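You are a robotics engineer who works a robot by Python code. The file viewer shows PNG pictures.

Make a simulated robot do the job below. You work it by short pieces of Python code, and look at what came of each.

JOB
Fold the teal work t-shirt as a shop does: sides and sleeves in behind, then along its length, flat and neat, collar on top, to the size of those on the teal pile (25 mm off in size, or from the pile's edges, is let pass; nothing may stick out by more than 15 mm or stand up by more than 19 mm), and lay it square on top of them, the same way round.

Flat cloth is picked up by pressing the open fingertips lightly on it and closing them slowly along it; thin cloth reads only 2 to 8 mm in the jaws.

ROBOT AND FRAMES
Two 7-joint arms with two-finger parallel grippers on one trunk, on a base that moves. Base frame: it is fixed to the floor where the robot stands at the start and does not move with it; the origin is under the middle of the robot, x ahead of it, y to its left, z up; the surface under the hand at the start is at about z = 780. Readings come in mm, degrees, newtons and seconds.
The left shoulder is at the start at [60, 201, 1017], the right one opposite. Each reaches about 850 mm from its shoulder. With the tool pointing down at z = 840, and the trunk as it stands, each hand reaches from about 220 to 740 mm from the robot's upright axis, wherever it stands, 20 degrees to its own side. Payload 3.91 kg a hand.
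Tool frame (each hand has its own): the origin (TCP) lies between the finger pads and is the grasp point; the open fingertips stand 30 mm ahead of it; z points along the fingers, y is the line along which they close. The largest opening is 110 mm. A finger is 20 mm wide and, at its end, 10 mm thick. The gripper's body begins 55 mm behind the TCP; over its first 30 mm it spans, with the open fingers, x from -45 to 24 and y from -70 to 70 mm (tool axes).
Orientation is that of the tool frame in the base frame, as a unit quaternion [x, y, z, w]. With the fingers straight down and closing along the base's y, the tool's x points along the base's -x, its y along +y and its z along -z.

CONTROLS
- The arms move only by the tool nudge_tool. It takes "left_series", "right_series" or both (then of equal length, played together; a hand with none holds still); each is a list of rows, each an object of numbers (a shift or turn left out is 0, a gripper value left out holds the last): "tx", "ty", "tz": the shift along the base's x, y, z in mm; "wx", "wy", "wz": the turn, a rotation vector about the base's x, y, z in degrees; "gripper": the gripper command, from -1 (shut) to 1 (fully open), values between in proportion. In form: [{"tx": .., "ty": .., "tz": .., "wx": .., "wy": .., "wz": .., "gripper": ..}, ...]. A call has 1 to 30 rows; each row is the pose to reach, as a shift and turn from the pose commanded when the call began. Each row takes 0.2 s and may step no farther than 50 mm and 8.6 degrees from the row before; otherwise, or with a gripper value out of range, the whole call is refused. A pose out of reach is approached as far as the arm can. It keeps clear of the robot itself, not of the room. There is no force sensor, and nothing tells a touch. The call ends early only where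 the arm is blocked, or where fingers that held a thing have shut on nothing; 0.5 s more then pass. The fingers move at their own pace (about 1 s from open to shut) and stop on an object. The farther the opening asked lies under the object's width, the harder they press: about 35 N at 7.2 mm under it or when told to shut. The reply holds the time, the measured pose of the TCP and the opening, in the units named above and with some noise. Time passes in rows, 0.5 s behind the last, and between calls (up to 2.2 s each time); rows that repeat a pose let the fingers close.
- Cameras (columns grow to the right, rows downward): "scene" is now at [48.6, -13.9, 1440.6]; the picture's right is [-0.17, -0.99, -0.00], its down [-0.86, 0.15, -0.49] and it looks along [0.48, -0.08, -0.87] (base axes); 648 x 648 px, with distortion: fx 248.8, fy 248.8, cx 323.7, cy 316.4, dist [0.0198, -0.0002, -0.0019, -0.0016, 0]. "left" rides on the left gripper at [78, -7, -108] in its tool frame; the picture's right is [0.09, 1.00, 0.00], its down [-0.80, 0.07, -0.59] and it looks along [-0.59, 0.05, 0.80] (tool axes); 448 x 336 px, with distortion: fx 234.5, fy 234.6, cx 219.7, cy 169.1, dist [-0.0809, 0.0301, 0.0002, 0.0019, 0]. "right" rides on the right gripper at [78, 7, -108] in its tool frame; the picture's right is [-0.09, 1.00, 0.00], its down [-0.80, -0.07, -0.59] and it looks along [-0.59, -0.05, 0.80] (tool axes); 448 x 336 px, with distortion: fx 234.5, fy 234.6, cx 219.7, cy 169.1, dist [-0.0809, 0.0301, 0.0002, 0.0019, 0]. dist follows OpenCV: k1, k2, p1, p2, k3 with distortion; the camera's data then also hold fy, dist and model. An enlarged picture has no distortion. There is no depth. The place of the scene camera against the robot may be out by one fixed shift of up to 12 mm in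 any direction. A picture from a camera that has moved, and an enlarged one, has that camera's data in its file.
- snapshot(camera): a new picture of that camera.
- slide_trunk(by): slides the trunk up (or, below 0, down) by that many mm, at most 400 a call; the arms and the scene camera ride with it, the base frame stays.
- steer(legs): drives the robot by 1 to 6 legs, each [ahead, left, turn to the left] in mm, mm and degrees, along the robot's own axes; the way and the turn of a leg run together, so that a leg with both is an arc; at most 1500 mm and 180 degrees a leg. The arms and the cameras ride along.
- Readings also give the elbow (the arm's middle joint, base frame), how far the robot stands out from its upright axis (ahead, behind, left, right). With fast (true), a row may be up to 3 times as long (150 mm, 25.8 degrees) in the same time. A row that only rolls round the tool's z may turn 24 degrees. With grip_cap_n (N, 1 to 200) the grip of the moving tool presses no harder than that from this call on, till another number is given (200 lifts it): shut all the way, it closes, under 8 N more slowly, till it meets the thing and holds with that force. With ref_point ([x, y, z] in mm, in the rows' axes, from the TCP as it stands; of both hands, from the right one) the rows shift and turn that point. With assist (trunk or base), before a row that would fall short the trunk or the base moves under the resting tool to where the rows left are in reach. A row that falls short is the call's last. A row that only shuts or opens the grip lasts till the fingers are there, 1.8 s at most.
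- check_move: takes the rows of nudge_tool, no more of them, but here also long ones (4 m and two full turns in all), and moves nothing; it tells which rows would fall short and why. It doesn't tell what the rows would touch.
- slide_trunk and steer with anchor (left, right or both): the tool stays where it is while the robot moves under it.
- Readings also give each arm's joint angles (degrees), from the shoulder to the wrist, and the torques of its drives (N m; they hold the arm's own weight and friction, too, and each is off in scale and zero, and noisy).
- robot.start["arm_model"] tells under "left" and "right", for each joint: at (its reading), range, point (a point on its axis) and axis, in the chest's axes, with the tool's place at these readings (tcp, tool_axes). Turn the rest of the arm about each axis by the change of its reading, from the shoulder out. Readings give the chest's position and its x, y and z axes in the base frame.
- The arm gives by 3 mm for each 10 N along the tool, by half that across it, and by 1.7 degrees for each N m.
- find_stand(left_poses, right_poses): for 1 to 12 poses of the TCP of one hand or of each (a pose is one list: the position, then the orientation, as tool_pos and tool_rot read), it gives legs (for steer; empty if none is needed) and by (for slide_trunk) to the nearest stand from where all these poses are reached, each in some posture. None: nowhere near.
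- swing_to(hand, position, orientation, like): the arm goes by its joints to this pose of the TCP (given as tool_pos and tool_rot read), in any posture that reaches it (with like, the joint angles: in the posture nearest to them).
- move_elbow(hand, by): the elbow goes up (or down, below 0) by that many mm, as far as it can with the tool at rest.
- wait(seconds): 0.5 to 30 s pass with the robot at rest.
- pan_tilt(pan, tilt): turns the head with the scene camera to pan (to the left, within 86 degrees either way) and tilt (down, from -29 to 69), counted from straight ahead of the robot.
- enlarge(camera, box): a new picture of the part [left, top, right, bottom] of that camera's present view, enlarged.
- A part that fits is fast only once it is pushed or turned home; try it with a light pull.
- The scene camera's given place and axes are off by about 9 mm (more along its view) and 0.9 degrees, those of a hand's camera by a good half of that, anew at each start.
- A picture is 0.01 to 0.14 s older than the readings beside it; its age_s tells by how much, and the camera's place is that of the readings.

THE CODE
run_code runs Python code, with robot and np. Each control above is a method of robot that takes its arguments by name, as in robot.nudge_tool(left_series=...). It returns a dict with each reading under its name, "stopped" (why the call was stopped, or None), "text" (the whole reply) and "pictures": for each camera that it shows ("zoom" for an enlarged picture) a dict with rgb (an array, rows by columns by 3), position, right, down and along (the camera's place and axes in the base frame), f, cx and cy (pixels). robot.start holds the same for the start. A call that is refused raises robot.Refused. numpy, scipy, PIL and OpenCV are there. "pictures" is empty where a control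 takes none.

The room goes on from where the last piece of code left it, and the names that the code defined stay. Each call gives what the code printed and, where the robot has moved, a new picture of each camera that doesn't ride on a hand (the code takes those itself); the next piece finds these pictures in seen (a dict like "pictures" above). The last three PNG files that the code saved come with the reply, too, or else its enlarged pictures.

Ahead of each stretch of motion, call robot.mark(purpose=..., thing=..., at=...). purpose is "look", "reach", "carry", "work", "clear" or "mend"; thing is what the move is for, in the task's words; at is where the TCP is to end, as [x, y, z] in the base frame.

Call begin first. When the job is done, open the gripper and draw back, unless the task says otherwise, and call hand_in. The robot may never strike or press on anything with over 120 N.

Request:
begin()

```text
The code runs in /workdir/runs/start0.
time: 0.0
left_tool_pos: [442.7, 52.2, 1053.9]
left_tool_rot: [0.0, 1.0, 0.0, 0.0]
left_gripper_width: 110.0
left_joint angles: [-35.2, 27.4, -6.9, 86.1, -14.7, 76.9, 33.4]
left_joint torques: [-3.55, -10.68, 1.59, -5.98, 0.03, 0.04, -0.01]
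left_elbow: [187.0, 220.0, 1330.0]
right_tool_pos: [345.7, -281.4, 1042.2]
right_tool_rot: [0.0, 1.0, 0.0, -0.001]
right_gripper_width: 110.0
right_joint angles: [5.6, -2.3, 6.3, 109.8, -20.7, 73.8, 6.7]
right_joint torques: [-2.96, -3.8, 1.68, -4.58, 0.01, 0.02, 0.0]
right_elbow: [47.0, -316.0, 1335.0]
trunk travel left (down, up): [-461.0, 129.0]
robot x, y, heading: [-3.3, 0.5, -0.1]
stands out: [490.0, 290.0, 300.0, 380.0]
chest position: [1.4, -0.6, 1017.2]
chest axes: [[1.0, 0.0, -0.0014], [0.0, 1.0, 0.0006], [0.0014, -0.0006, 1.0]]
head pan, tilt: [-9.7, 60.9]
at 0 s; pictures: scene
```

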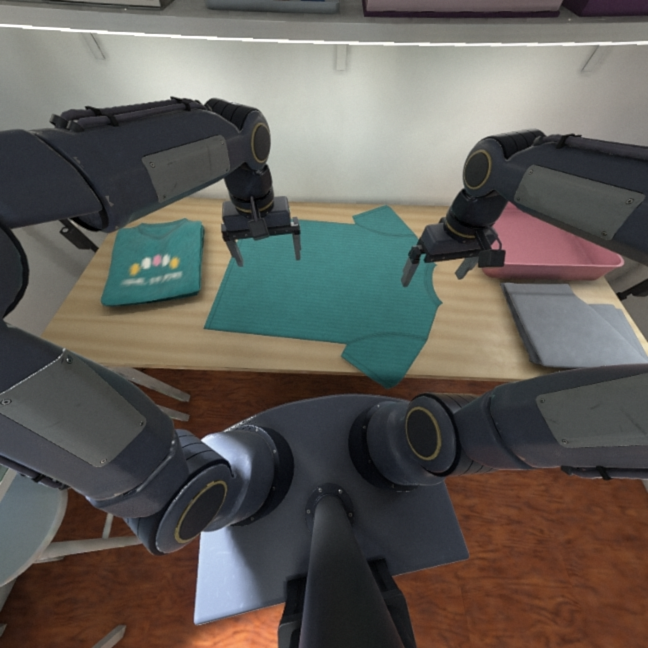

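```python
print(robot.start.keys())
for k,v in robot.start.items():
    if k not in('pictures','text'): print(k,v)
p=robot.start['pictures']['scene']
print({k:v for k,v in p.items() if k!='rgb'})
r=robot.enlarge(camera='scene',box=[80,195,240,355]); z1=r['pictures']['zoom']
print({k:v for k,v in z1.items() if k!='rgb'})
r=robot.enlarge(camera='scene',box=[190,160,470,440]); z2=r['pictures']['zoom']
print(z2['rgb'].shape)
```

```text
dict_keys(['stopped', 'text', 'time', 'left_tool_pos', 'left_tool_rot', 'left_gripper_width', 'left_joint angles', 'left_joint torques', 'left_elbow', 'right_tool_pos', 'right_tool_rot', 'right_gripper_width', 'right_joint angles', 'right_joint torques', 'right_elbow', 'trunk travel left (down, up)', 'robot x, y, heading', 'stands out', 'chest position', 'chest axes', 'head pan, tilt', 'pictures', 'arm_model'])
stopped None
time 0.0
left_tool_pos [442.7, 52.2, 1053.9]
left_tool_rot [0.0, 1.0, 0.0, 0.0]
left_gripper_width 110.0
left_joint angles [-35.2, 27.4, -6.9, 86.1, -14.7, 76.9, 33.4]
left_joint torques [-3.55, -10.68, 1.59, -5.98, 0.03, 0.04, -0.01]
left_elbow [187.0, 220.0, 1330.0]
right_tool_pos [345.7, -281.4, 1042.2]
right_tool_rot [0.0, 1.0, 0.0, -0.001]
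right_gripper_width 110.0
right_joint angles [5.6, -2.3, 6.3, 109.8, -20.7, 73.8, 6.7]
right_joint torques [-2.96, -3.8, 1.68, -4.58, 0.01, 0.02, 0.0]
right_elbow [47.0, -316.0, 1335.0]
trunk travel left (down, up) [-461.0, 129.0]
robot x, y, heading [-3.3, 0.5, -0.1]
stands out [490.0, 290.0, 300.0, 380.0]
chest position [1.4, -0.6, 1017.2]
chest axes [[1.0, 0.0, -0.0014], [0.0, 1.0, 0.0006], [0.0014, -0.0006, 1.0]]
head pan, tilt [-9.7, 60.9]
arm_model {'left': {'at': [-35.18, 27.4, -6.92, 86.11, -14.72, 76.92, 33.41], 'range': [[-129.0, 129.0], [-84.0, 118.0], [-147.0, 147.0], [2.0, 152.0], [-164.0, 164.0], [-115.0, 115.0], [-172.0, 172.0]], 'point': [[58.8, 146.7, -151.0], [58.6, 202.0, 0.2], [96.6, 207.6, 94.0], [185.3, 220.8, 313.0], [266.6, 167.3, 290.6], [439.2, 53.5, 243.1], [439.4, 53.5, 173.1]], 'axis': [[-0.0013, 0.3434, 0.9392], [0.5766, 0.7676, -0.2799], [-0.3749, -0.0558, -0.9254], [0.4849, 0.839, -0.247], [-0.8138, 0.5363, 0.2241], [0.5504, 0.8349, 0.0007], [-0.0022, 0.0007, 1.0]], 'slides': [False, False, False, False, False, False, False], 'tcp': [439.7, 53.4, 38.1], 'tool_axes': [[-1.0, -0.0002, -0.0022], [-0.0002, 1.0, -0.0006], [0.0022, -0.0007, -1.0]]}, 'right': {'at': [5.6, -2.27, 6.29, 109.76, -20.66, 73.79, 6.74], 'range': [[-129.0, 129.0], [-84.0, 118.0], [-147.0, 147.0], [2.0, 152.0], [-164.0, 164.0], [-115.0, 115.0], [-172.0, 172.0]], 'point': [[58.8, -145.7, -150.8], [58.6, -200.8, 0.4], [54.5, -235.2, 95.7], [44.8, -315.3, 318.2], [140.1, -304.0, 290.4], [342.5, -280.1, 231.5], [342.6, -280.2, 161.5]], 'axis': [[0.0013, 0.3424, -0.9396], [0.0971, 0.9351, 0.3409], [-0.0407, -0.3385, 0.9401], [-0.0125, 0.941, 0.3383], [0.954, 0.1125, -0.2779], [-0.1173, 0.9931, -0.0007], [0.0015, -0.0005, -1.0]], 'slides': [False, False, False, False, False, False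, False], 'tcp': [342.8, -280.3, 26.5], 'tool_axes': [[-1.0, 0.0001, -0.0015], [0.0001, 1.0, -0.0005], [0.0015, -0.0005, -1.0]]}}
{'position': array([  48.6,  -13.9, 1440.6]), 'right': array([-1.688e-01, -9.857e-01, -3.000e-04]), 'down': array([-0.8615,  0.1477, -0.4858]), 'along': array([ 0.4789, -0.0817, -0.8741]), 'f': 248.8, 'cx': 323.7, 'cy': 316.4, 'fy': 248.8, 'dist': array([ 0.0198, -0.0002, -0.0019, -0.0016,  0.    ]), 'model': 'radial', 'age_s': 0.018}
{'position': array([  48.6,  -13.9, 1440.6]), 'right': array([-1.688e-01, -9.857e-01, -3.000e-04]), 'down': array([-0.8615,  0.1477, -0.4858]), 'along': array([ 0.4789, -0.0817, -0.8741]), 'f': 1016.3, 'cx': 979.9, 'cy': 490.4, 'age_s': 0.018}
(648, 648, 3)
at 0 s; pictures: 002_zoom.png, 003_zoom.png
```

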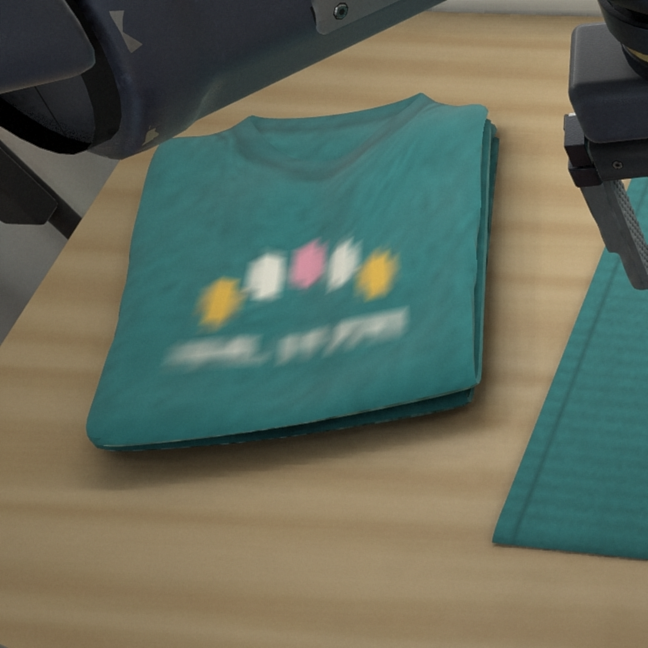

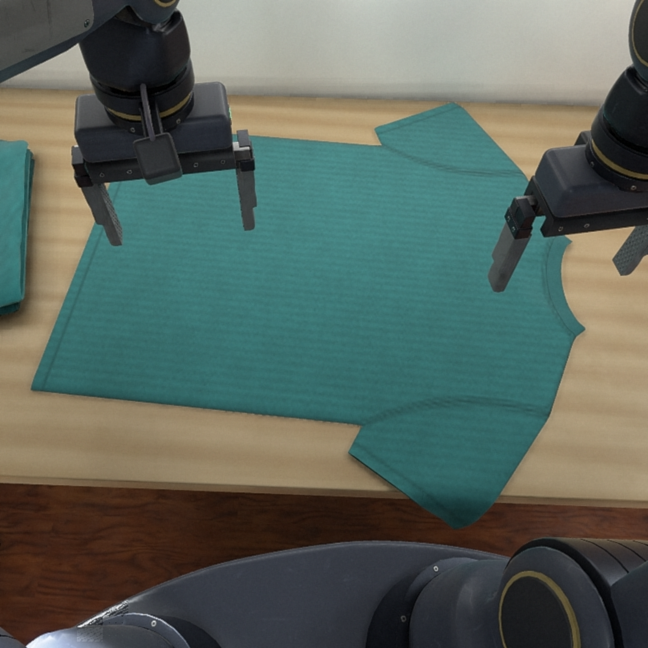

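```python
import cv2
from PIL import Image, ImageDraw
def proj(p,P):
    P=np.asarray(P,float); sh=P.shape[:-1]; P=P.reshape(-1,3)-p['position']
    x=P@p['right']; y=P@p['down']; z=P@p['along']
    z=np.where(z<1,1e-3,z)
    x=x/z;y=y/z
    if 'dist' in p:
        k1,k2,p1,p2,k3=p['dist']; r2=x*x+y*y; r2=np.minimum(r2,6)
        rad=1+k1*r2+k2*r2**2+k3*r2**3
        x,y=x*rad+2*p1*x*y+p2*(r2+2*x*x), y*rad+p1*(r2+2*y*y)+2*p2*x*y
    return np.stack([p['f']*x+p['cx'],p.get('fy',p['f'])*y+p['cy']],-1).reshape(sh+(2,))
def ray(p,u,v):
    K=np.array([[p['f'],0,p['cx']],[0,p.get('fy',p['f']),p['cy']],[0,0,1.]])
    d=np.array(p.get('dist',np.zeros(5)),float)
    x,y=cv2.undistortPoints(np.array([[[u,v]]],float),K,d)[0,0]
    r=x*p['right']+y*p['down']+p['along']; return r/np.linalg.norm(r)
def bp(p,u,v,z=780):
    r=ray(p,u,v); return p['position']+r*(z-p['position'][2])/r[2]
def tri(obs):
    A=np.zeros((3,3));b=np.zeros(3)
    for p,u,v in obs:
        r=ray(p,u,v);M=np.eye(3)-np.outer(r,r);A+=M;b+=M@p['position']
    X=np.linalg.solve(A,b)
    return X,[np.round(proj(p,X)-[u,v],1) for p,u,v in obs]
def top(p,name,xr=(150,950),yr=(-600,700),z=780,s=1.0,grid=100,pts=()):
    xs=np.arange(xr[1],xr[0],-1/s); ys=np.arange(yr[1],yr[0],-1/s)
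    X,Y=np.meshgrid(xs,ys,indexing='ij')
    uv=proj(p,np.stack([X,Y,np.full_like(X,z)],-1)).astype(np.float32)
    im=cv2.remap(np.ascontiguousarray(p['rgb']),uv[...,0],uv[...,1],cv2.INTER_CUBIC)
    if name is None: return im
    raw=im.copy(); ov=im.copy()
    for x in range(int(np.ceil(xr[0]/grid))*grid,xr[1],grid):
        v=int((xr[1]-x)*s); cv2.line(ov,(0,v),(im.shape[1],v),(255,255,255),1)
    for y in range(int(np.ceil(yr[0]/grid))*grid,yr[1],grid):
        u=int((yr[1]-y)*s); cv2.line(ov,(u,0),(u,im.shape[0]),(255,255,255),1)
    im=cv2.addWeighted(im,0.75,ov,0.25,0)
    for x in range(int(np.ceil(xr[0]/grid))*grid,xr[1],grid):
        cv2.putText(im,str(x),(2,int((xr[1]-x)*s)-2),0,0.4,(255,255,0),1)
    for y in range(int(np.ceil(yr[0]/grid))*grid,yr[1],grid):
        cv2.putText(im,str(y),(int((yr[1]-y)*s)+2,12),0,0.4,(255,255,0),1)
    for q in pts: cv2.circle(im,(int((yr[1]-q[1])*s),int((xr[1]-q[0])*s)),3,(255,0,0),-1)
    Image.fromarray(im).save(name); return raw
S0=robot.start['pictures']['scene']
top(S0,'top.png')
L0=robot.snapshot(camera='left')['pictures']['left'];R0=robot.snapshot(camera='right')['pictures']['right']
Image.fromarray(np.hstack([L0['rgb'],R0['rgb']])).resize((1792,672),Image.LANCZOS).save('hands.png')
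print({k:v for k,v in L0.items() if k!='rgb'})
```

```text
{'position': array([ 364.1,   45.5, 1161.5]), 'right': array([-8.820e-02,  9.961e-01,  7.000e-04]), 'down': array([0.8007, 0.0705, 0.5949]), 'along': array([ 0.5926,  0.053 , -0.8038]), 'f': 234.5, 'cx': 219.7, 'cy': 169.1, 'fy': 234.6, 'dist': array([-0.0809,  0.0301,  0.0002,  0.0019,  0.    ]), 'model': 'radial', 'age_s': 0.017}
at 0 s; pictures: top.png, hands.png
```

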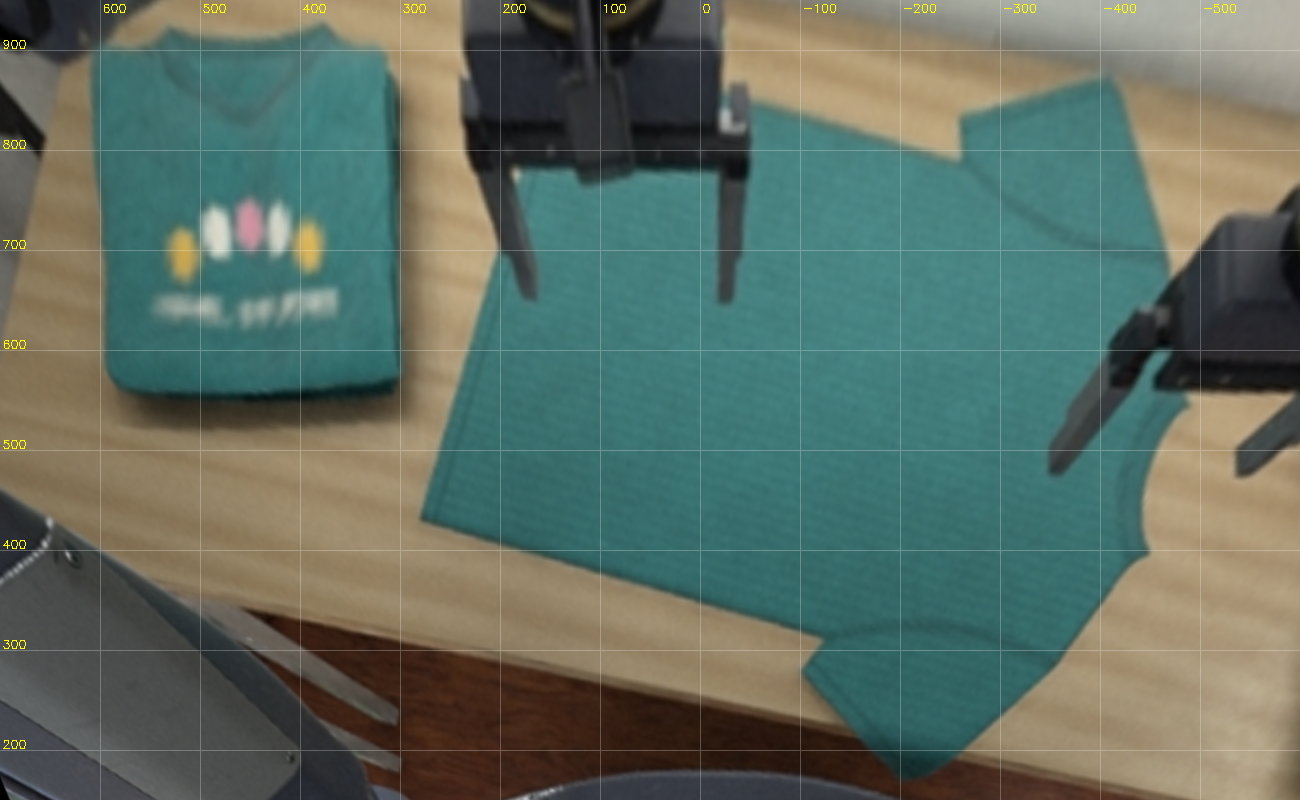

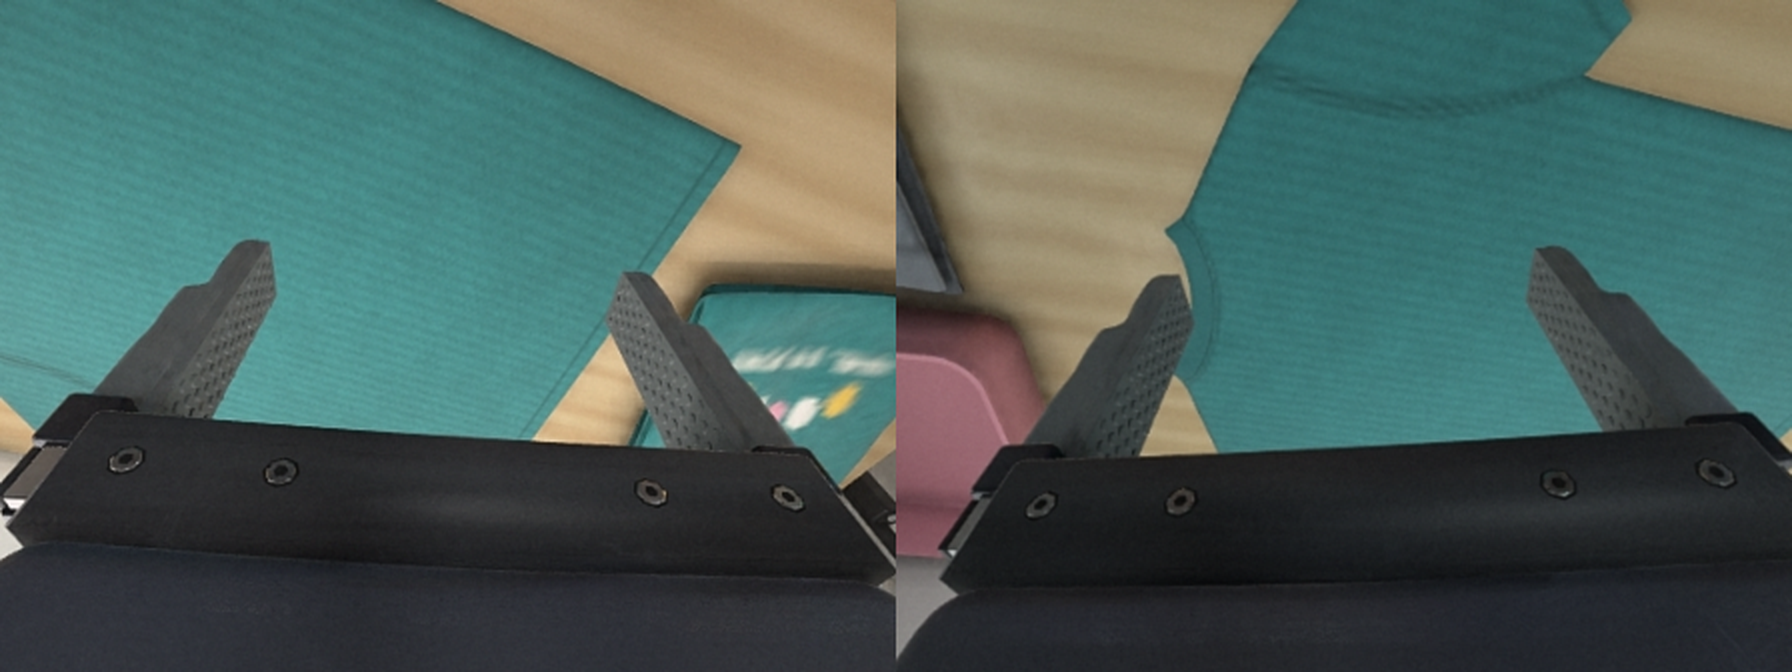

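```python
a=top(L0,'topL.png'); b=top(R0,'topR.png')
zs=robot.enlarge(camera='scene',box=[90,200,220,330])['pictures']['zoom']
Z2=z2;Z1=z1
obs={'hemN':[(Z2,31.5,389.5),(L0,741/2-.25,146/2-.25)],
'colN':[(Z2,585,330),(R0,(1165-896)/2-.25,231/2-.25)],
'pitN':[(Z2,361,425),(R0,(1586-896)/2-.25,76/2-.25)],
'cuffN':[(Z2,349,453),(R0,(1632-896)/2-.25,18/2-.25)],
'shN':[(Z2,550,413),(R0,(1250-896)/2-.25,68/2-.25)],
'pileNR':[(Z1,481,383),(L0,703/2,292/2)]}
for k,o in obs.items():
    X,e=tri(o); print(k,X.round(1),e,[bp(*q).round(1) for q in o])
```

```text
hemN [429.4 281.9 786.1] [array([-4.9, -2.4]), array([-3.3, -2.6])] [array([428.3, 278.3, 780. ]), array([433.6, 292.9, 780. ])]
colN [ 394.9 -430.5  801. ] [array([-7.3, -7.1]), array([-5.4, -6.6])] [array([ 393.9, -449.4,  780. ]), array([ 414.9, -434.1,  780. ])]
pitN [ 311.5 -116.8  803.1] [array([-4.4, -7.6]), array([-2.3, -7.9])] [array([ 310.2, -123.6,  780. ]), array([ 324.7, -100.9,  780. ])]
cuffN [279.9 -95.  803.1] [array([-5., -8.]), array([-2.5, -9. ])] [array([ 277.3, -101.8,  780. ]), array([291.1, -77. , 780. ])]
shN [ 290.1 -343.4  794.4] [array([-8.5, -5.8]), array([-6.6, -6.9])] [array([ 286.3, -358.3,  780. ]), array([ 300.5, -338.6,  780. ])]
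pileNR [535.4 275.5 833.4] [array([-5.2, -4.6]), array([-1.7, -2.3])] [array([572.8, 296.5, 780. ]), array([568. , 318.4, 780. ])]
at 0 s; pictures: topL.png, topR.png
```

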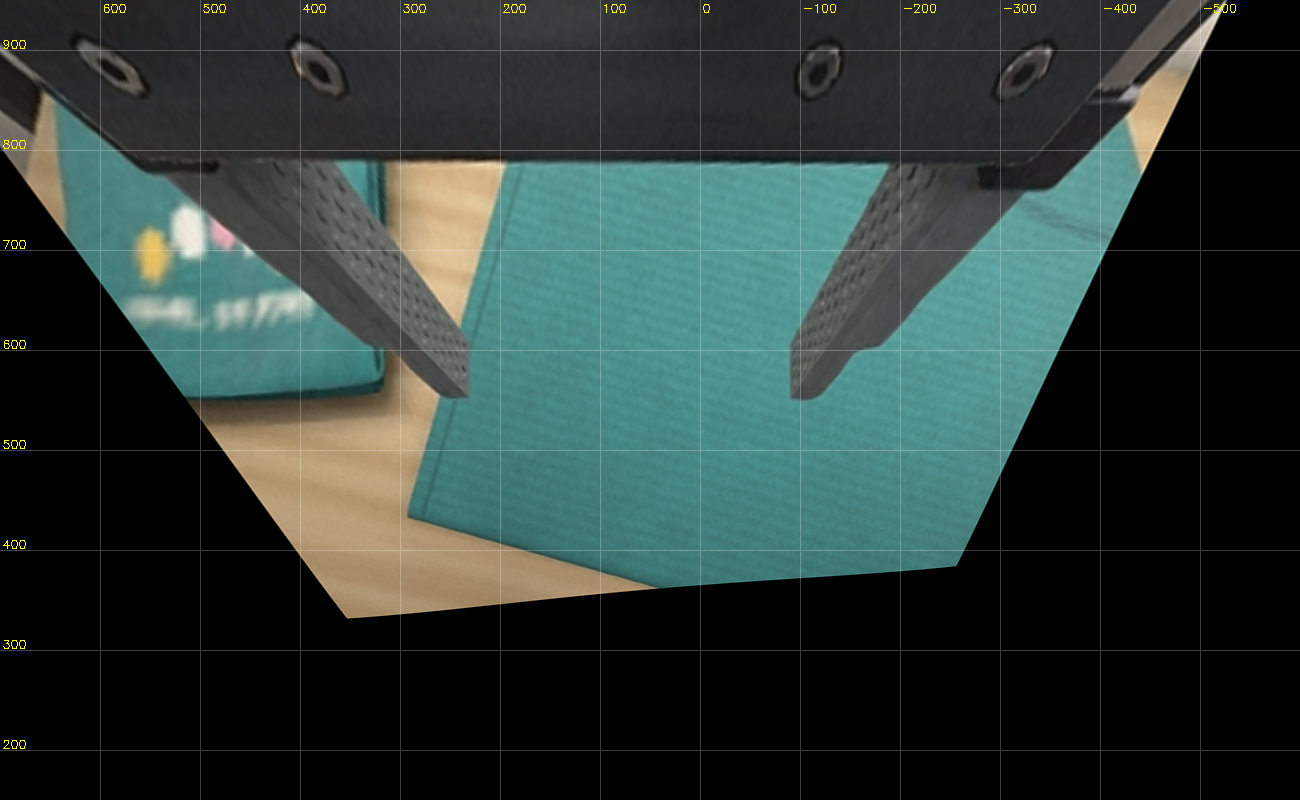

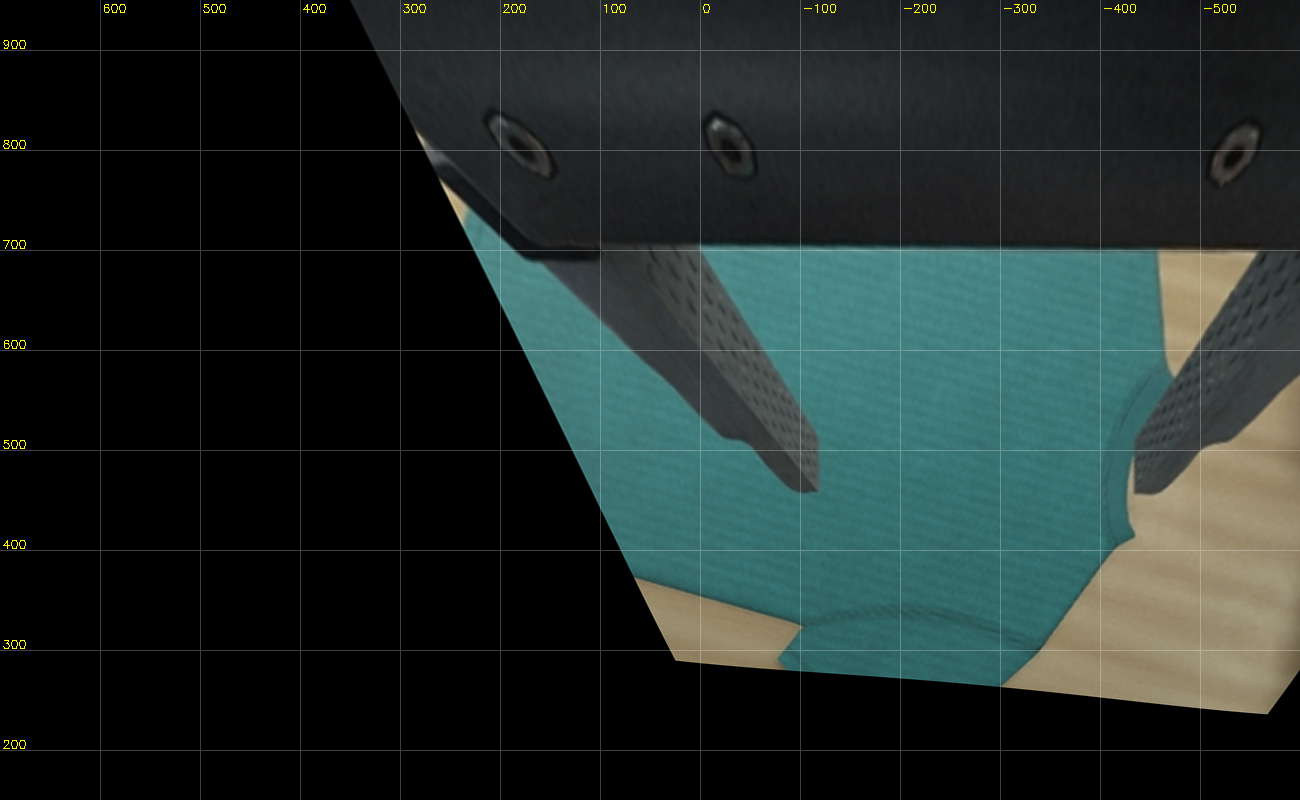

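```python
from scipy.spatial.transform import Rotation as Rot
def tips(r,h):
    T=np.array(r[h+'_tool_pos']);R=Rot.from_quat(r[h+'_tool_rot']).as_matrix();w=r[h+'_gripper_width']/2
    return [np.array([T+R@[x,s*y,30] for x,y in[(-10,w),(10,w),(10,w+10),(-10,w+10)]]) for s in(1,-1)]
def ovl(p,polys,sc=1):
    im=np.ascontiguousarray(cv2.resize(p['rgb'],None,fx=sc,fy=sc,interpolation=cv2.INTER_CUBIC))
    for q in polys:
        uv=(proj(p,q)+.5)*sc-.5
        cv2.polylines(im,[np.round(uv*16).astype(np.int32)],True,(255,0,0),1,cv2.LINE_AA,4)
    return im
r0=robot.start
ZA=robot.enlarge(camera='scene',box=[210,190,318,298])['pictures']['zoom']
ZB=robot.enlarge(camera='scene',box=[390,200,498,308])['pictures']['zoom']
Image.fromarray(np.hstack([ovl(ZA,tips(r0,'left')),ovl(ZB,tips(r0,'right'))])).save('a.png')
Image.fromarray(np.vstack([ovl(L0,tips(r0,'left'),3)[250:600],ovl(R0,tips(r0,'right'),3)[250:600]])).save('b.png')
```

```text
at 0 s; pictures: a.png, b.png
```

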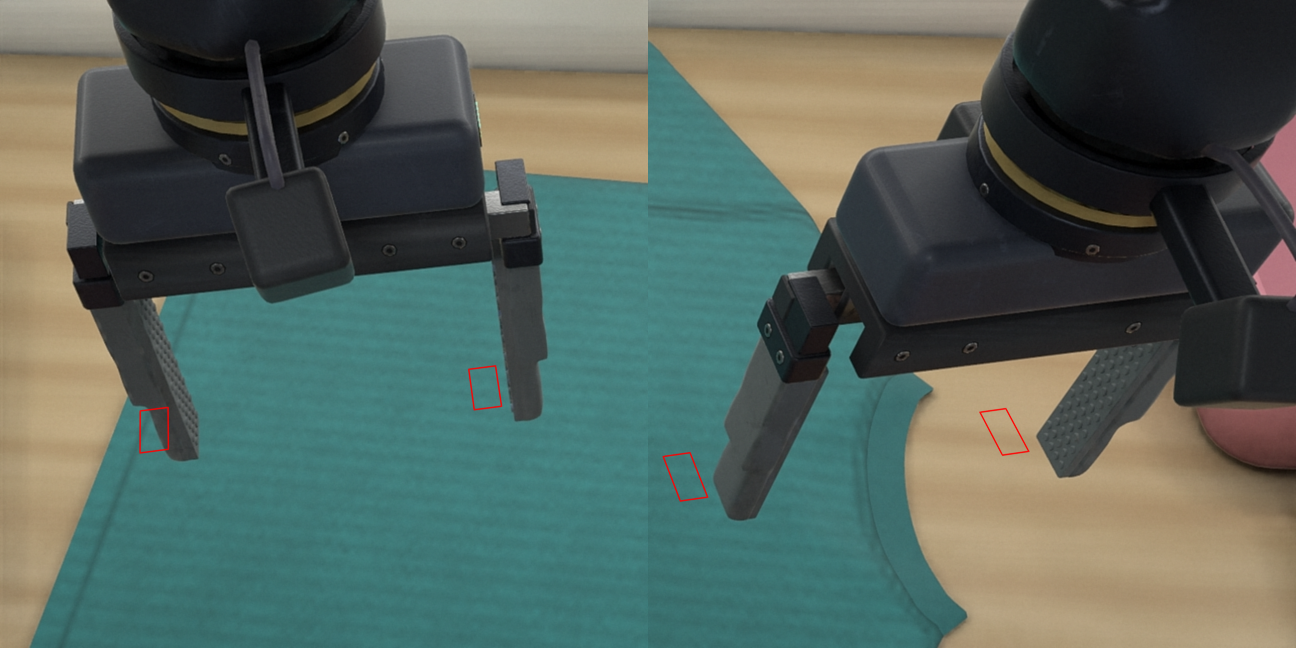

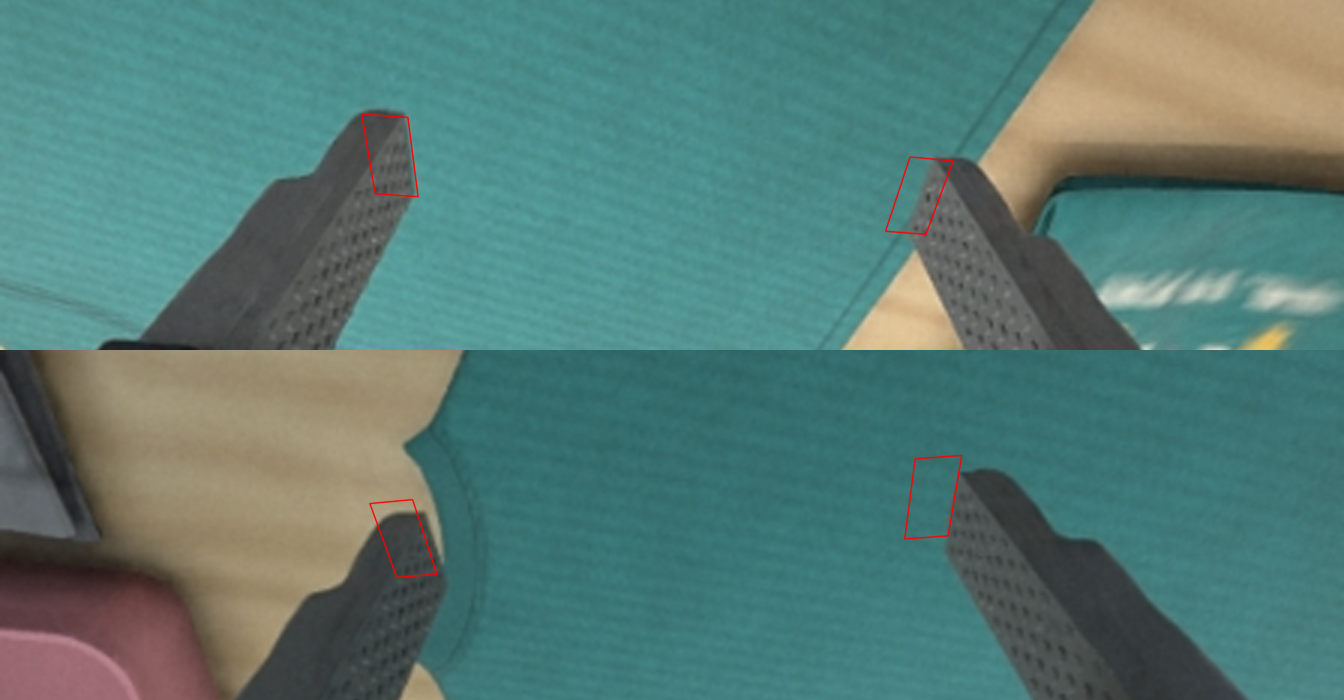

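```python
from scipy.optimize import least_squares
def corr(p,c):
    q=dict(p); A=np.stack([p['right'],p['down'],p['along']],1)
    q['position']=p['position']+A@c[:3]
    B=A@Rot.from_rotvec(np.radians(c[3:6])).as_matrix()
    q['right'],q['down'],q['along']=B.T
    return q
def tp(r,h,x,s):
    T=np.array(r[h+'_tool_pos']);R=Rot.from_quat(r[h+'_tool_rot']).as_matrix()
    return T+R@[x,s*r[h+'_gripper_width']/2,30]
def d3(u,v): return ((u+.5)/3-.5,(v+.5)/3-.5)
known=[('L',L0,tp(r0,'left',10,-1),d3(405,368),.5),('L',L0,tp(r0,'left',-10,-1),d3(411,449),.5),
('L',L0,tp(r0,'left',10,1),d3(932,410),.5),('L',L0,tp(r0,'left',-10,1),d3(911,484),.5),
('R',R0,tp(r0,'right',10,-1),d3(425,414),.5),('R',R0,tp(r0,'right',-10,-1),d3(445,484),.5),
('R',R0,tp(r0,'right',10,1),d3(961,371),.5),('R',R0,tp(r0,'right',-10,1),d3(946,448),.5),
('S',ZA,tp(r0,'left',10,1),(198,458),2.5),('S',ZA,tp(r0,'left',-10,1),(199,418),4),('S',ZA,tp(r0,'left',10,-1),(514,420),2.5),
('S',ZB,tp(r0,'right',10,-1),(1058-648,476),2.5),('S',ZB,tp(r0,'right',-10,-1),(1037-648,437),2.5),('S',ZB,tp(r0,'right',10,1),(755-648,517),3)]
shared=[[('S',o[0][0],o[0][1:],1.2),('L' if o[1][0] is L0 else 'R',o[1][0],o[1][1:],.7)] for k,o in obs.items() if k!='pileNR']
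def fit(zprior=(782,4)):
    n=len(shared)
    x0=np.concatenate([np.zeros(18),[782]]+[bp(s[0][1],*s[0][2])[:2] for s in shared])
    def res(x):
        C={'S':x[:6],'L':x[6:12],'R':x[12:18]};o=[]
        o+=list(x[:6]/[7,7,10,.6,.6,.6])+list(x[6:12]/[3,3,5,.35,.35,.35])+list(x[12:18]/[3,3,5,.35,.35,.35])+[(x[18]-zprior[0])/zprior[1]]
        for c,p,P,uv,sg in known: o+=list((proj(corr(p,C[c]),P)-uv)/sg)
        for i,s in enumerate(shared):
            P=[x[19+2*i],x[20+2*i],x[18]]
            for c,p,uv,sg in s: o+=list((proj(corr(p,C[c]),P)-uv)/sg)
        return np.array(o)
    f=least_squares(res,x0); return f
f=fit(); x=f.x; np.set_printoptions(suppress=True,precision=2,linewidth=150)
print(x[:6],x[6:12],x[12:18],x[18],x[19:].reshape(-1,2),f.fun,sep='\n')
CAL={'scene':x[:6],'left':x[6:12],'right':x[12:18]}
top(corr(S0,CAL['scene']),'top.png',z=782)
```

```text
[-11.63  -0.74  11.68   0.7   -0.19  -0.59]
[-2.36 -1.56  8.62  0.02  0.03  0.1 ]
[-5.61 -3.71  9.42  0.02 -0.05 -0.11]
781.5824389131144
[[ 436.13  285.74]
 [ 412.25 -435.27]
 [ 324.6  -112.55]
 [ 291.85  -90.02]
 [ 301.86 -343.41]]
[-1.66 -0.11  1.17  1.16 -0.31 -0.99 -0.79 -0.52  1.72  0.06  0.09  0.28 -1.87 -1.24  1.88  0.06 -0.14 -0.31 -0.1  -1.34 -0.94  2.11  1.03  1.67
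 -1.37 -2.64  1.34 -1.07 -2.97  2.16  2.63 -0.68 -2.07 -0.4   2.78  0.55  0.15  0.08 -0.51 -1.28  0.53  0.36  0.83 -0.72 -1.14  0.92  0.29  0.32
  0.04  0.24  0.11  0.3  -0.55  0.23 -0.34  0.34 -0.45  0.25 -0.16 -0.53 -0.45 -0.32 -0.36 -0.34  0.84 -0.25  0.41]
at 0 s; pictures: top.png
```

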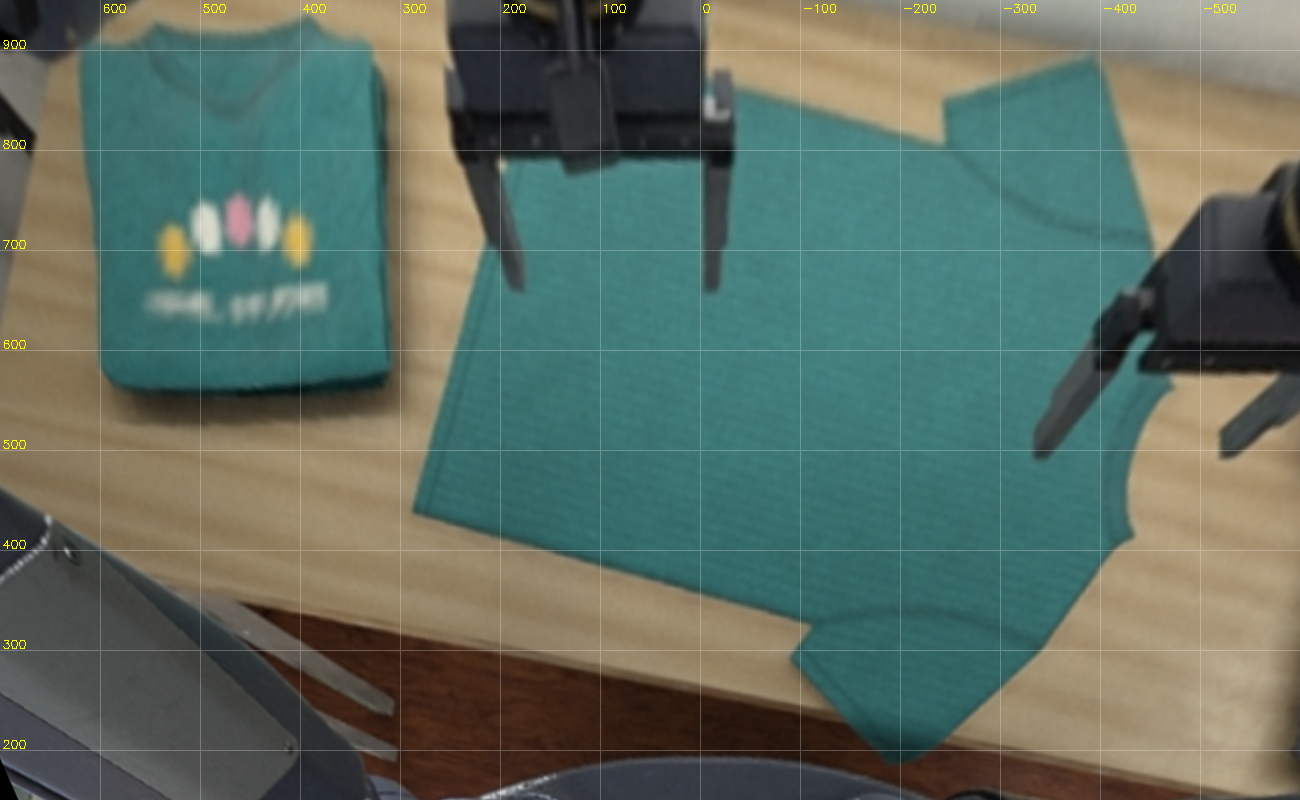

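```python
def zoom(box,cam='scene'):
    return corr(robot.enlarge(camera=cam,box=list(box))['pictures']['zoom'],CAL[cam])
def snap(cam): return corr(robot.snapshot(camera=cam)['pictures'][cam],CAL[cam])
def save(name,*ims): Image.fromarray(np.hstack([i['rgb'] if isinstance(i,dict) else i for i in ims])).save(name)
P1=zoom([98,208,208,318]); P2=zoom([160,260,220,320])
save('a.png',P1,P2)
C1=zoom([0,340,308,648]); C2=zoom([170,0,470,300])
save('b.png',C1,C2)
Sc=corr(S0,CAL['scene'])
for uv in [(188,397),(188,417),(122,630),(140,540),(105,535)]: print(uv,bp(Sc,*uv,0))
for uv in [(66,500),(40,560),(0,585),(30,480)]: print(uv,bp(Sc,*uv,450))
top(Sc,'top.png',xr=(-400,1200),yr=(-1100,1100),z=782,s=.55,grid=200);
```

```text
(188, 397) [473.04 687.82   0.  ]
(188, 417) [366.28 676.12   0.  ]
(122, 630) [-361.47  825.11    0.  ]
(140, 540) [-108.14  817.62    0.  ]
(105, 535) [-64.81 967.18   0.  ]
(66, 500) [ 82.54 802.44 450.  ]
(40, 560) [-50.96 822.36 450.  ]
(0, 585) [-85.01 904.26 450.  ]
(30, 480) [157.98 930.79 450.  ]
at 0 s; pictures: a.png, b.png, top.png
```

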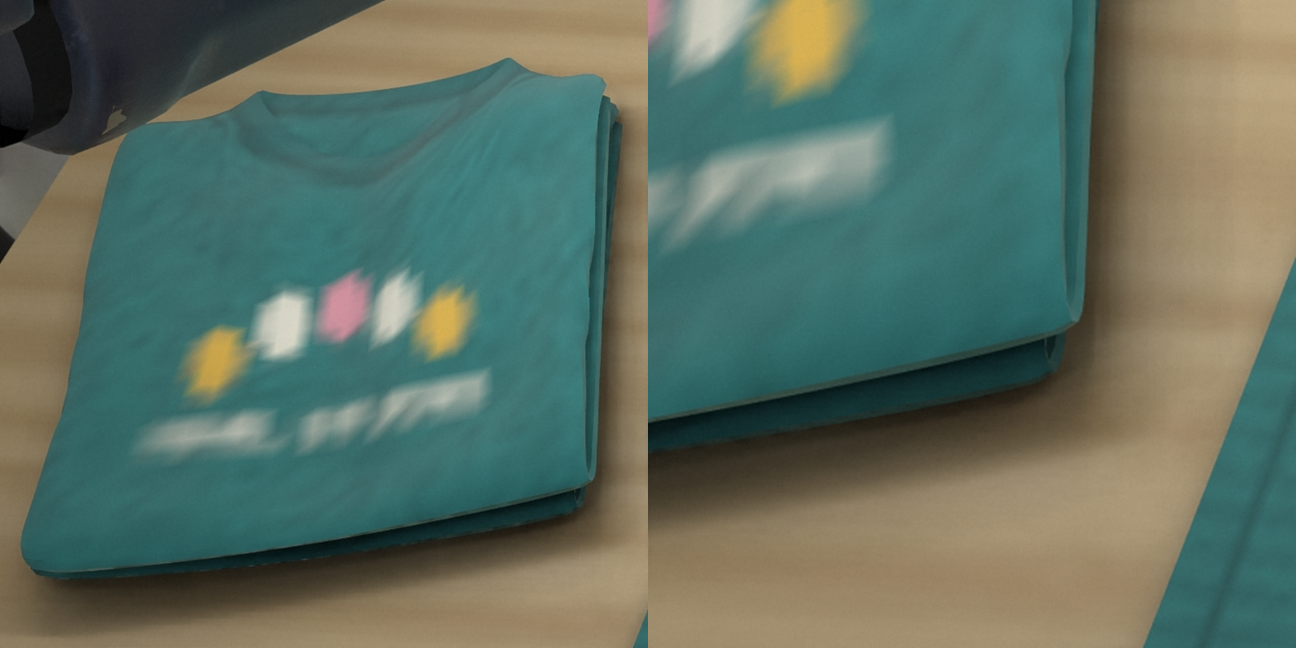

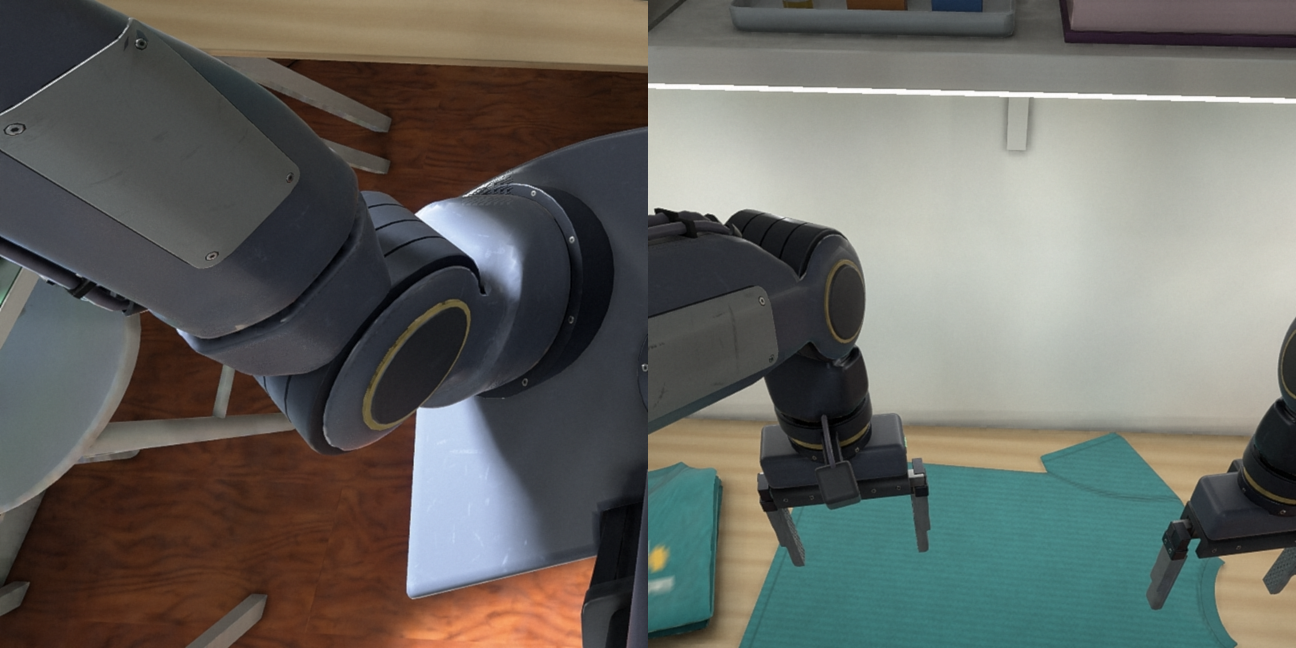

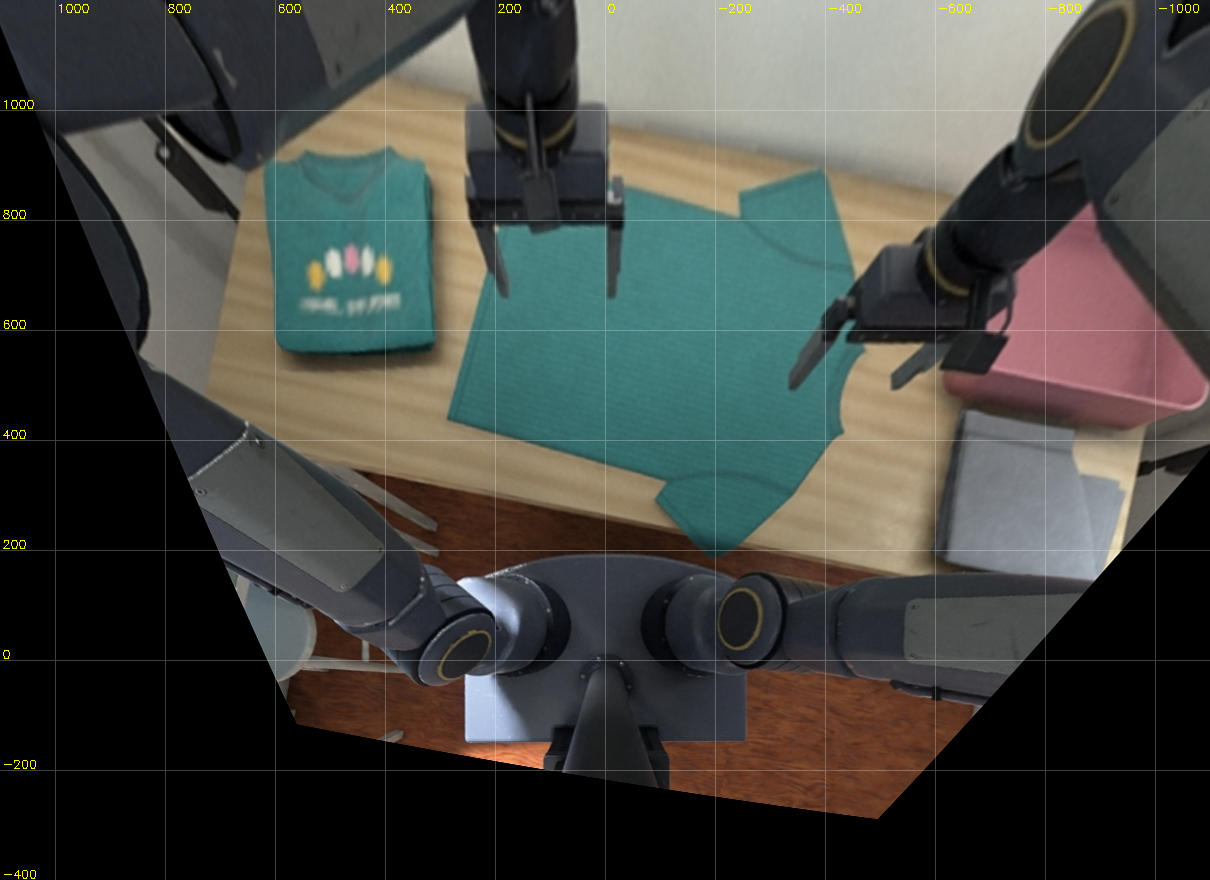

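```python
Z2c=corr(Z2,CAL['scene']); L0c=corr(L0,CAL['left']); R0c=corr(R0,CAL['right'])
pts={'hemN':(31.5,389.5),'pitN':(361,425),'cuffN':(349,453),'tipN':(461,529),'shN':(550,413),'colN':(585,330),'colF':(572,241),'shF':(527,179),'tipF':(454,102),'cuffF':(374.5,129),'pitF':(382,146),'edgeF':(250,135),'hemmid':(96,226),'tabL':(2,476),'tabR':(640,500)}
W={k:bp(Z2c,*v,782) for k,v in pts.items()}
uu=(W['pitN']-W['hemN'])[:2];uu/=np.linalg.norm(uu); u2=(W['pitF']-W['edgeF'])[:2];u2/=np.linalg.norm(u2)
print(uu,u2)
vv=np.array([-uu[1],uu[0]])
mid=(W['pitN']+W['pitF'])[:2]/2; O=mid+uu*((W['hemN'][:2]-mid)@uu)
for k,v in W.items(): print(k,v.round(0),np.round([(v[:2]-O)@uu,(v[:2]-O)@vv]))
print('O',O,vv)
# pile: triangulate print spots / corner
zl=zoom([330,120,448,238],'left'); save('a.png',P1,cv2.resize(zl['rgb'],(648,648))); print(zl['rgb'].shape)
```

```text
[-0.27 -0.96] [-0.28 -0.96]
hemN [436. 286. 782.] [  -0. -249.]
pitN [ 324. -112.  782.] [ 413. -249.]
cuffN [291. -91. 782.] [ 402. -286.]
tipN [ 184. -196.  782.] [ 532. -360.]
shN [ 303. -344.  782.] [ 643. -206.]
colN [ 411. -434.  782.] [700. -77.]
colF [ 561. -476.  782.] [699.  78.]
shF [ 693. -455.  782.] [643. 200.]
tipF [ 893. -394.  782.] [530. 375.]
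cuffF [ 846. -243.  782.] [398. 289.]
pitF [ 803. -246.  782.] [412. 249.]
edgeF [863. -35. 782.] [194. 250.]
hemmid [700. 212. 782.] [-0. 25.]
tabL [327. 311. 782.] [   5. -361.]
tabR [ 184. -406.  782.] [ 735. -304.]
O [675.56 218.52] [ 0.96 -0.27]
(333, 448, 3)
at 0 s; pictures: a.png
```

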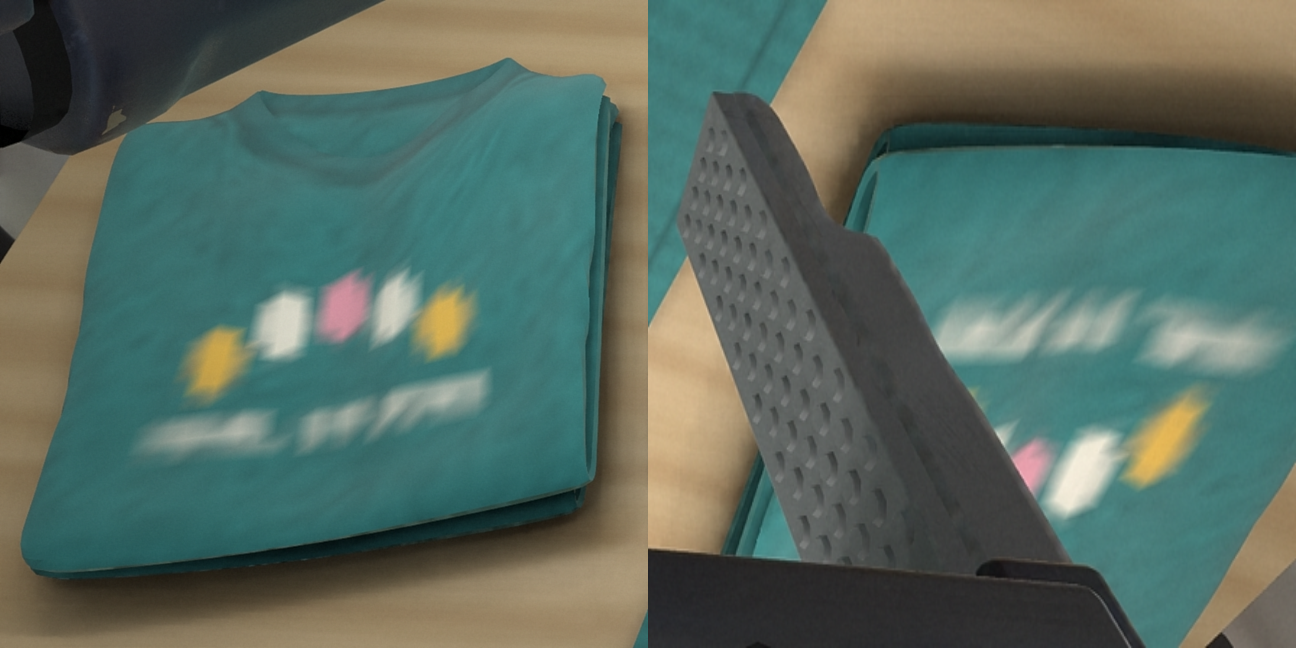

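```python
def zz(u,v): return ((u-648)*448/648,v*333/648)
for n,a,b in [('yel',(215,362),zz(1168,438)),('white',(282,326),zz(1085,471)),('corner top',(590,484),zz(884,153)),('corner low',(581,507),zz(892,128))]:
    X,e=tri([(P1,*a),(zl,*b)]); print(n,X,e)
print('collar tips at z:',[(z,round(np.linalg.norm(bp(P1,262,92,z)-bp(P1,513,59,z)),1)) for z in (810,820,830,840)])
for z in(815,825):
  print(z,[bp(P1,*q,z)[:2].round(0) for q in [(590,484),(27,567),(22,545),(125,130),(603,78),(262,92),(513,59),(598,300),(75,330),(300,538)]])
top(P1,'top.png',xr=(480,920),yr=(220,640),z=822,s=2,grid=50);
DOWN=Rot.from_quat([0,1,0,0])
def ori(yaw,tilt=0,tdir=0):
    # yaw about z from the start pose; then fingers tilted by tilt toward heading tdir
    ax=np.array([np.sin(np.radians(tdir)),-np.cos(np.radians(tdir)),0])
    return Rot.from_rotvec(ax*np.radians(tilt))*Rot.from_euler('z',yaw,degrees=True)*DOWN
print(ori(0,30,0).apply([0,0,1]))
cmd={h:[np.array(r0[h+'_tool_pos']),DOWN,110.] for h in('left','right')}
def rows(h,path):
    p0,R0_,_=cmd[h];o=[]
    for p,R,w in path:
        d=np.array(p)-p0;rv=np.degrees((R*R0_.inv()).as_rotvec())
        o.append(dict(tx=d[0],ty=d[1],tz=d[2],wx=rv[0],wy=rv[1],wz=rv[2],gripper=float(np.clip(w/55-1,-1,1))))
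    return [{k:float(v) for k,v in q.items()} for q in o]
def sp(u,v,z): return np.array([*(O+u*uu+v*vv),z])
gL=sp(22,-220,812); gR=sp(545,-290,812); print(gL,gR)
def chk(left=None,right=None):
    k={}
    if left:k['left_series']=rows('left',left)
    if right:k['right_series']=rows('right',right)
    print(robot.check_move(**k)['text'])
YL,YR=-105.7,74.3
chk([(gL+[0,0,40],ori(YL),45),(gL,ori(YL),45),([350,290,1000],ori(YL),0),([560,260,830],ori(YL,35,170),0)],
    [(gR+[0,0,40],ori(YR),45),(gR,ori(YR),45),([290,-230,1030],ori(YR),0),([480,-260,830],ori(YR,35,170),0)])
```

```text
yel [668.49 501.71 809.13] [array([1.2, 2.4]), array([0.4, 1.8])]
white [694.55 474.74 803.97] [array([1.1, 2.4]), array([0.4, 1.8])]
corner top [554.66 295.25 809.9 ] [array([0.6, 0.7]), array([0.4, 0.6])]
corner low [553.84 306.78 793.18] [array([0.5, 0.5]), array([0.3, 0.5])]
collar tips at z: [(810, np.float64(148.1)), (820, np.float64(145.7)), (830, np.float64(143.4)), (840, np.float64(141.0))]
815 [array([551., 293.]), array([543., 562.]), array([557., 568.]), array([859., 588.]), array([861., 311.]), array([881., 514.]), array([887., 367.]), array([678., 299.]), array([700., 577.]), array([540., 433.])]
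825 [array([543., 288.]), array([535., 553.]), array([549., 559.]), array([846., 578.]), array([848., 306.]), array([867., 505.]), array([874., 361.]), array([667., 294.]), array([689., 568.]), array([532., 426.])]
[ 0.5   0.   -0.87]
[457.84 257.06 812.  ] [ 248.52 -227.31  812.  ]
right hand would fall short: row 1, 2 (row 1: the arm would meet the robot's body; short by 4.0 mm and 1.0 degrees; another posture of the arm reaches the last pose; with assist the robot looks for a place from which the rows are in reach)
at 0 s; pictures: scene, top.png
```

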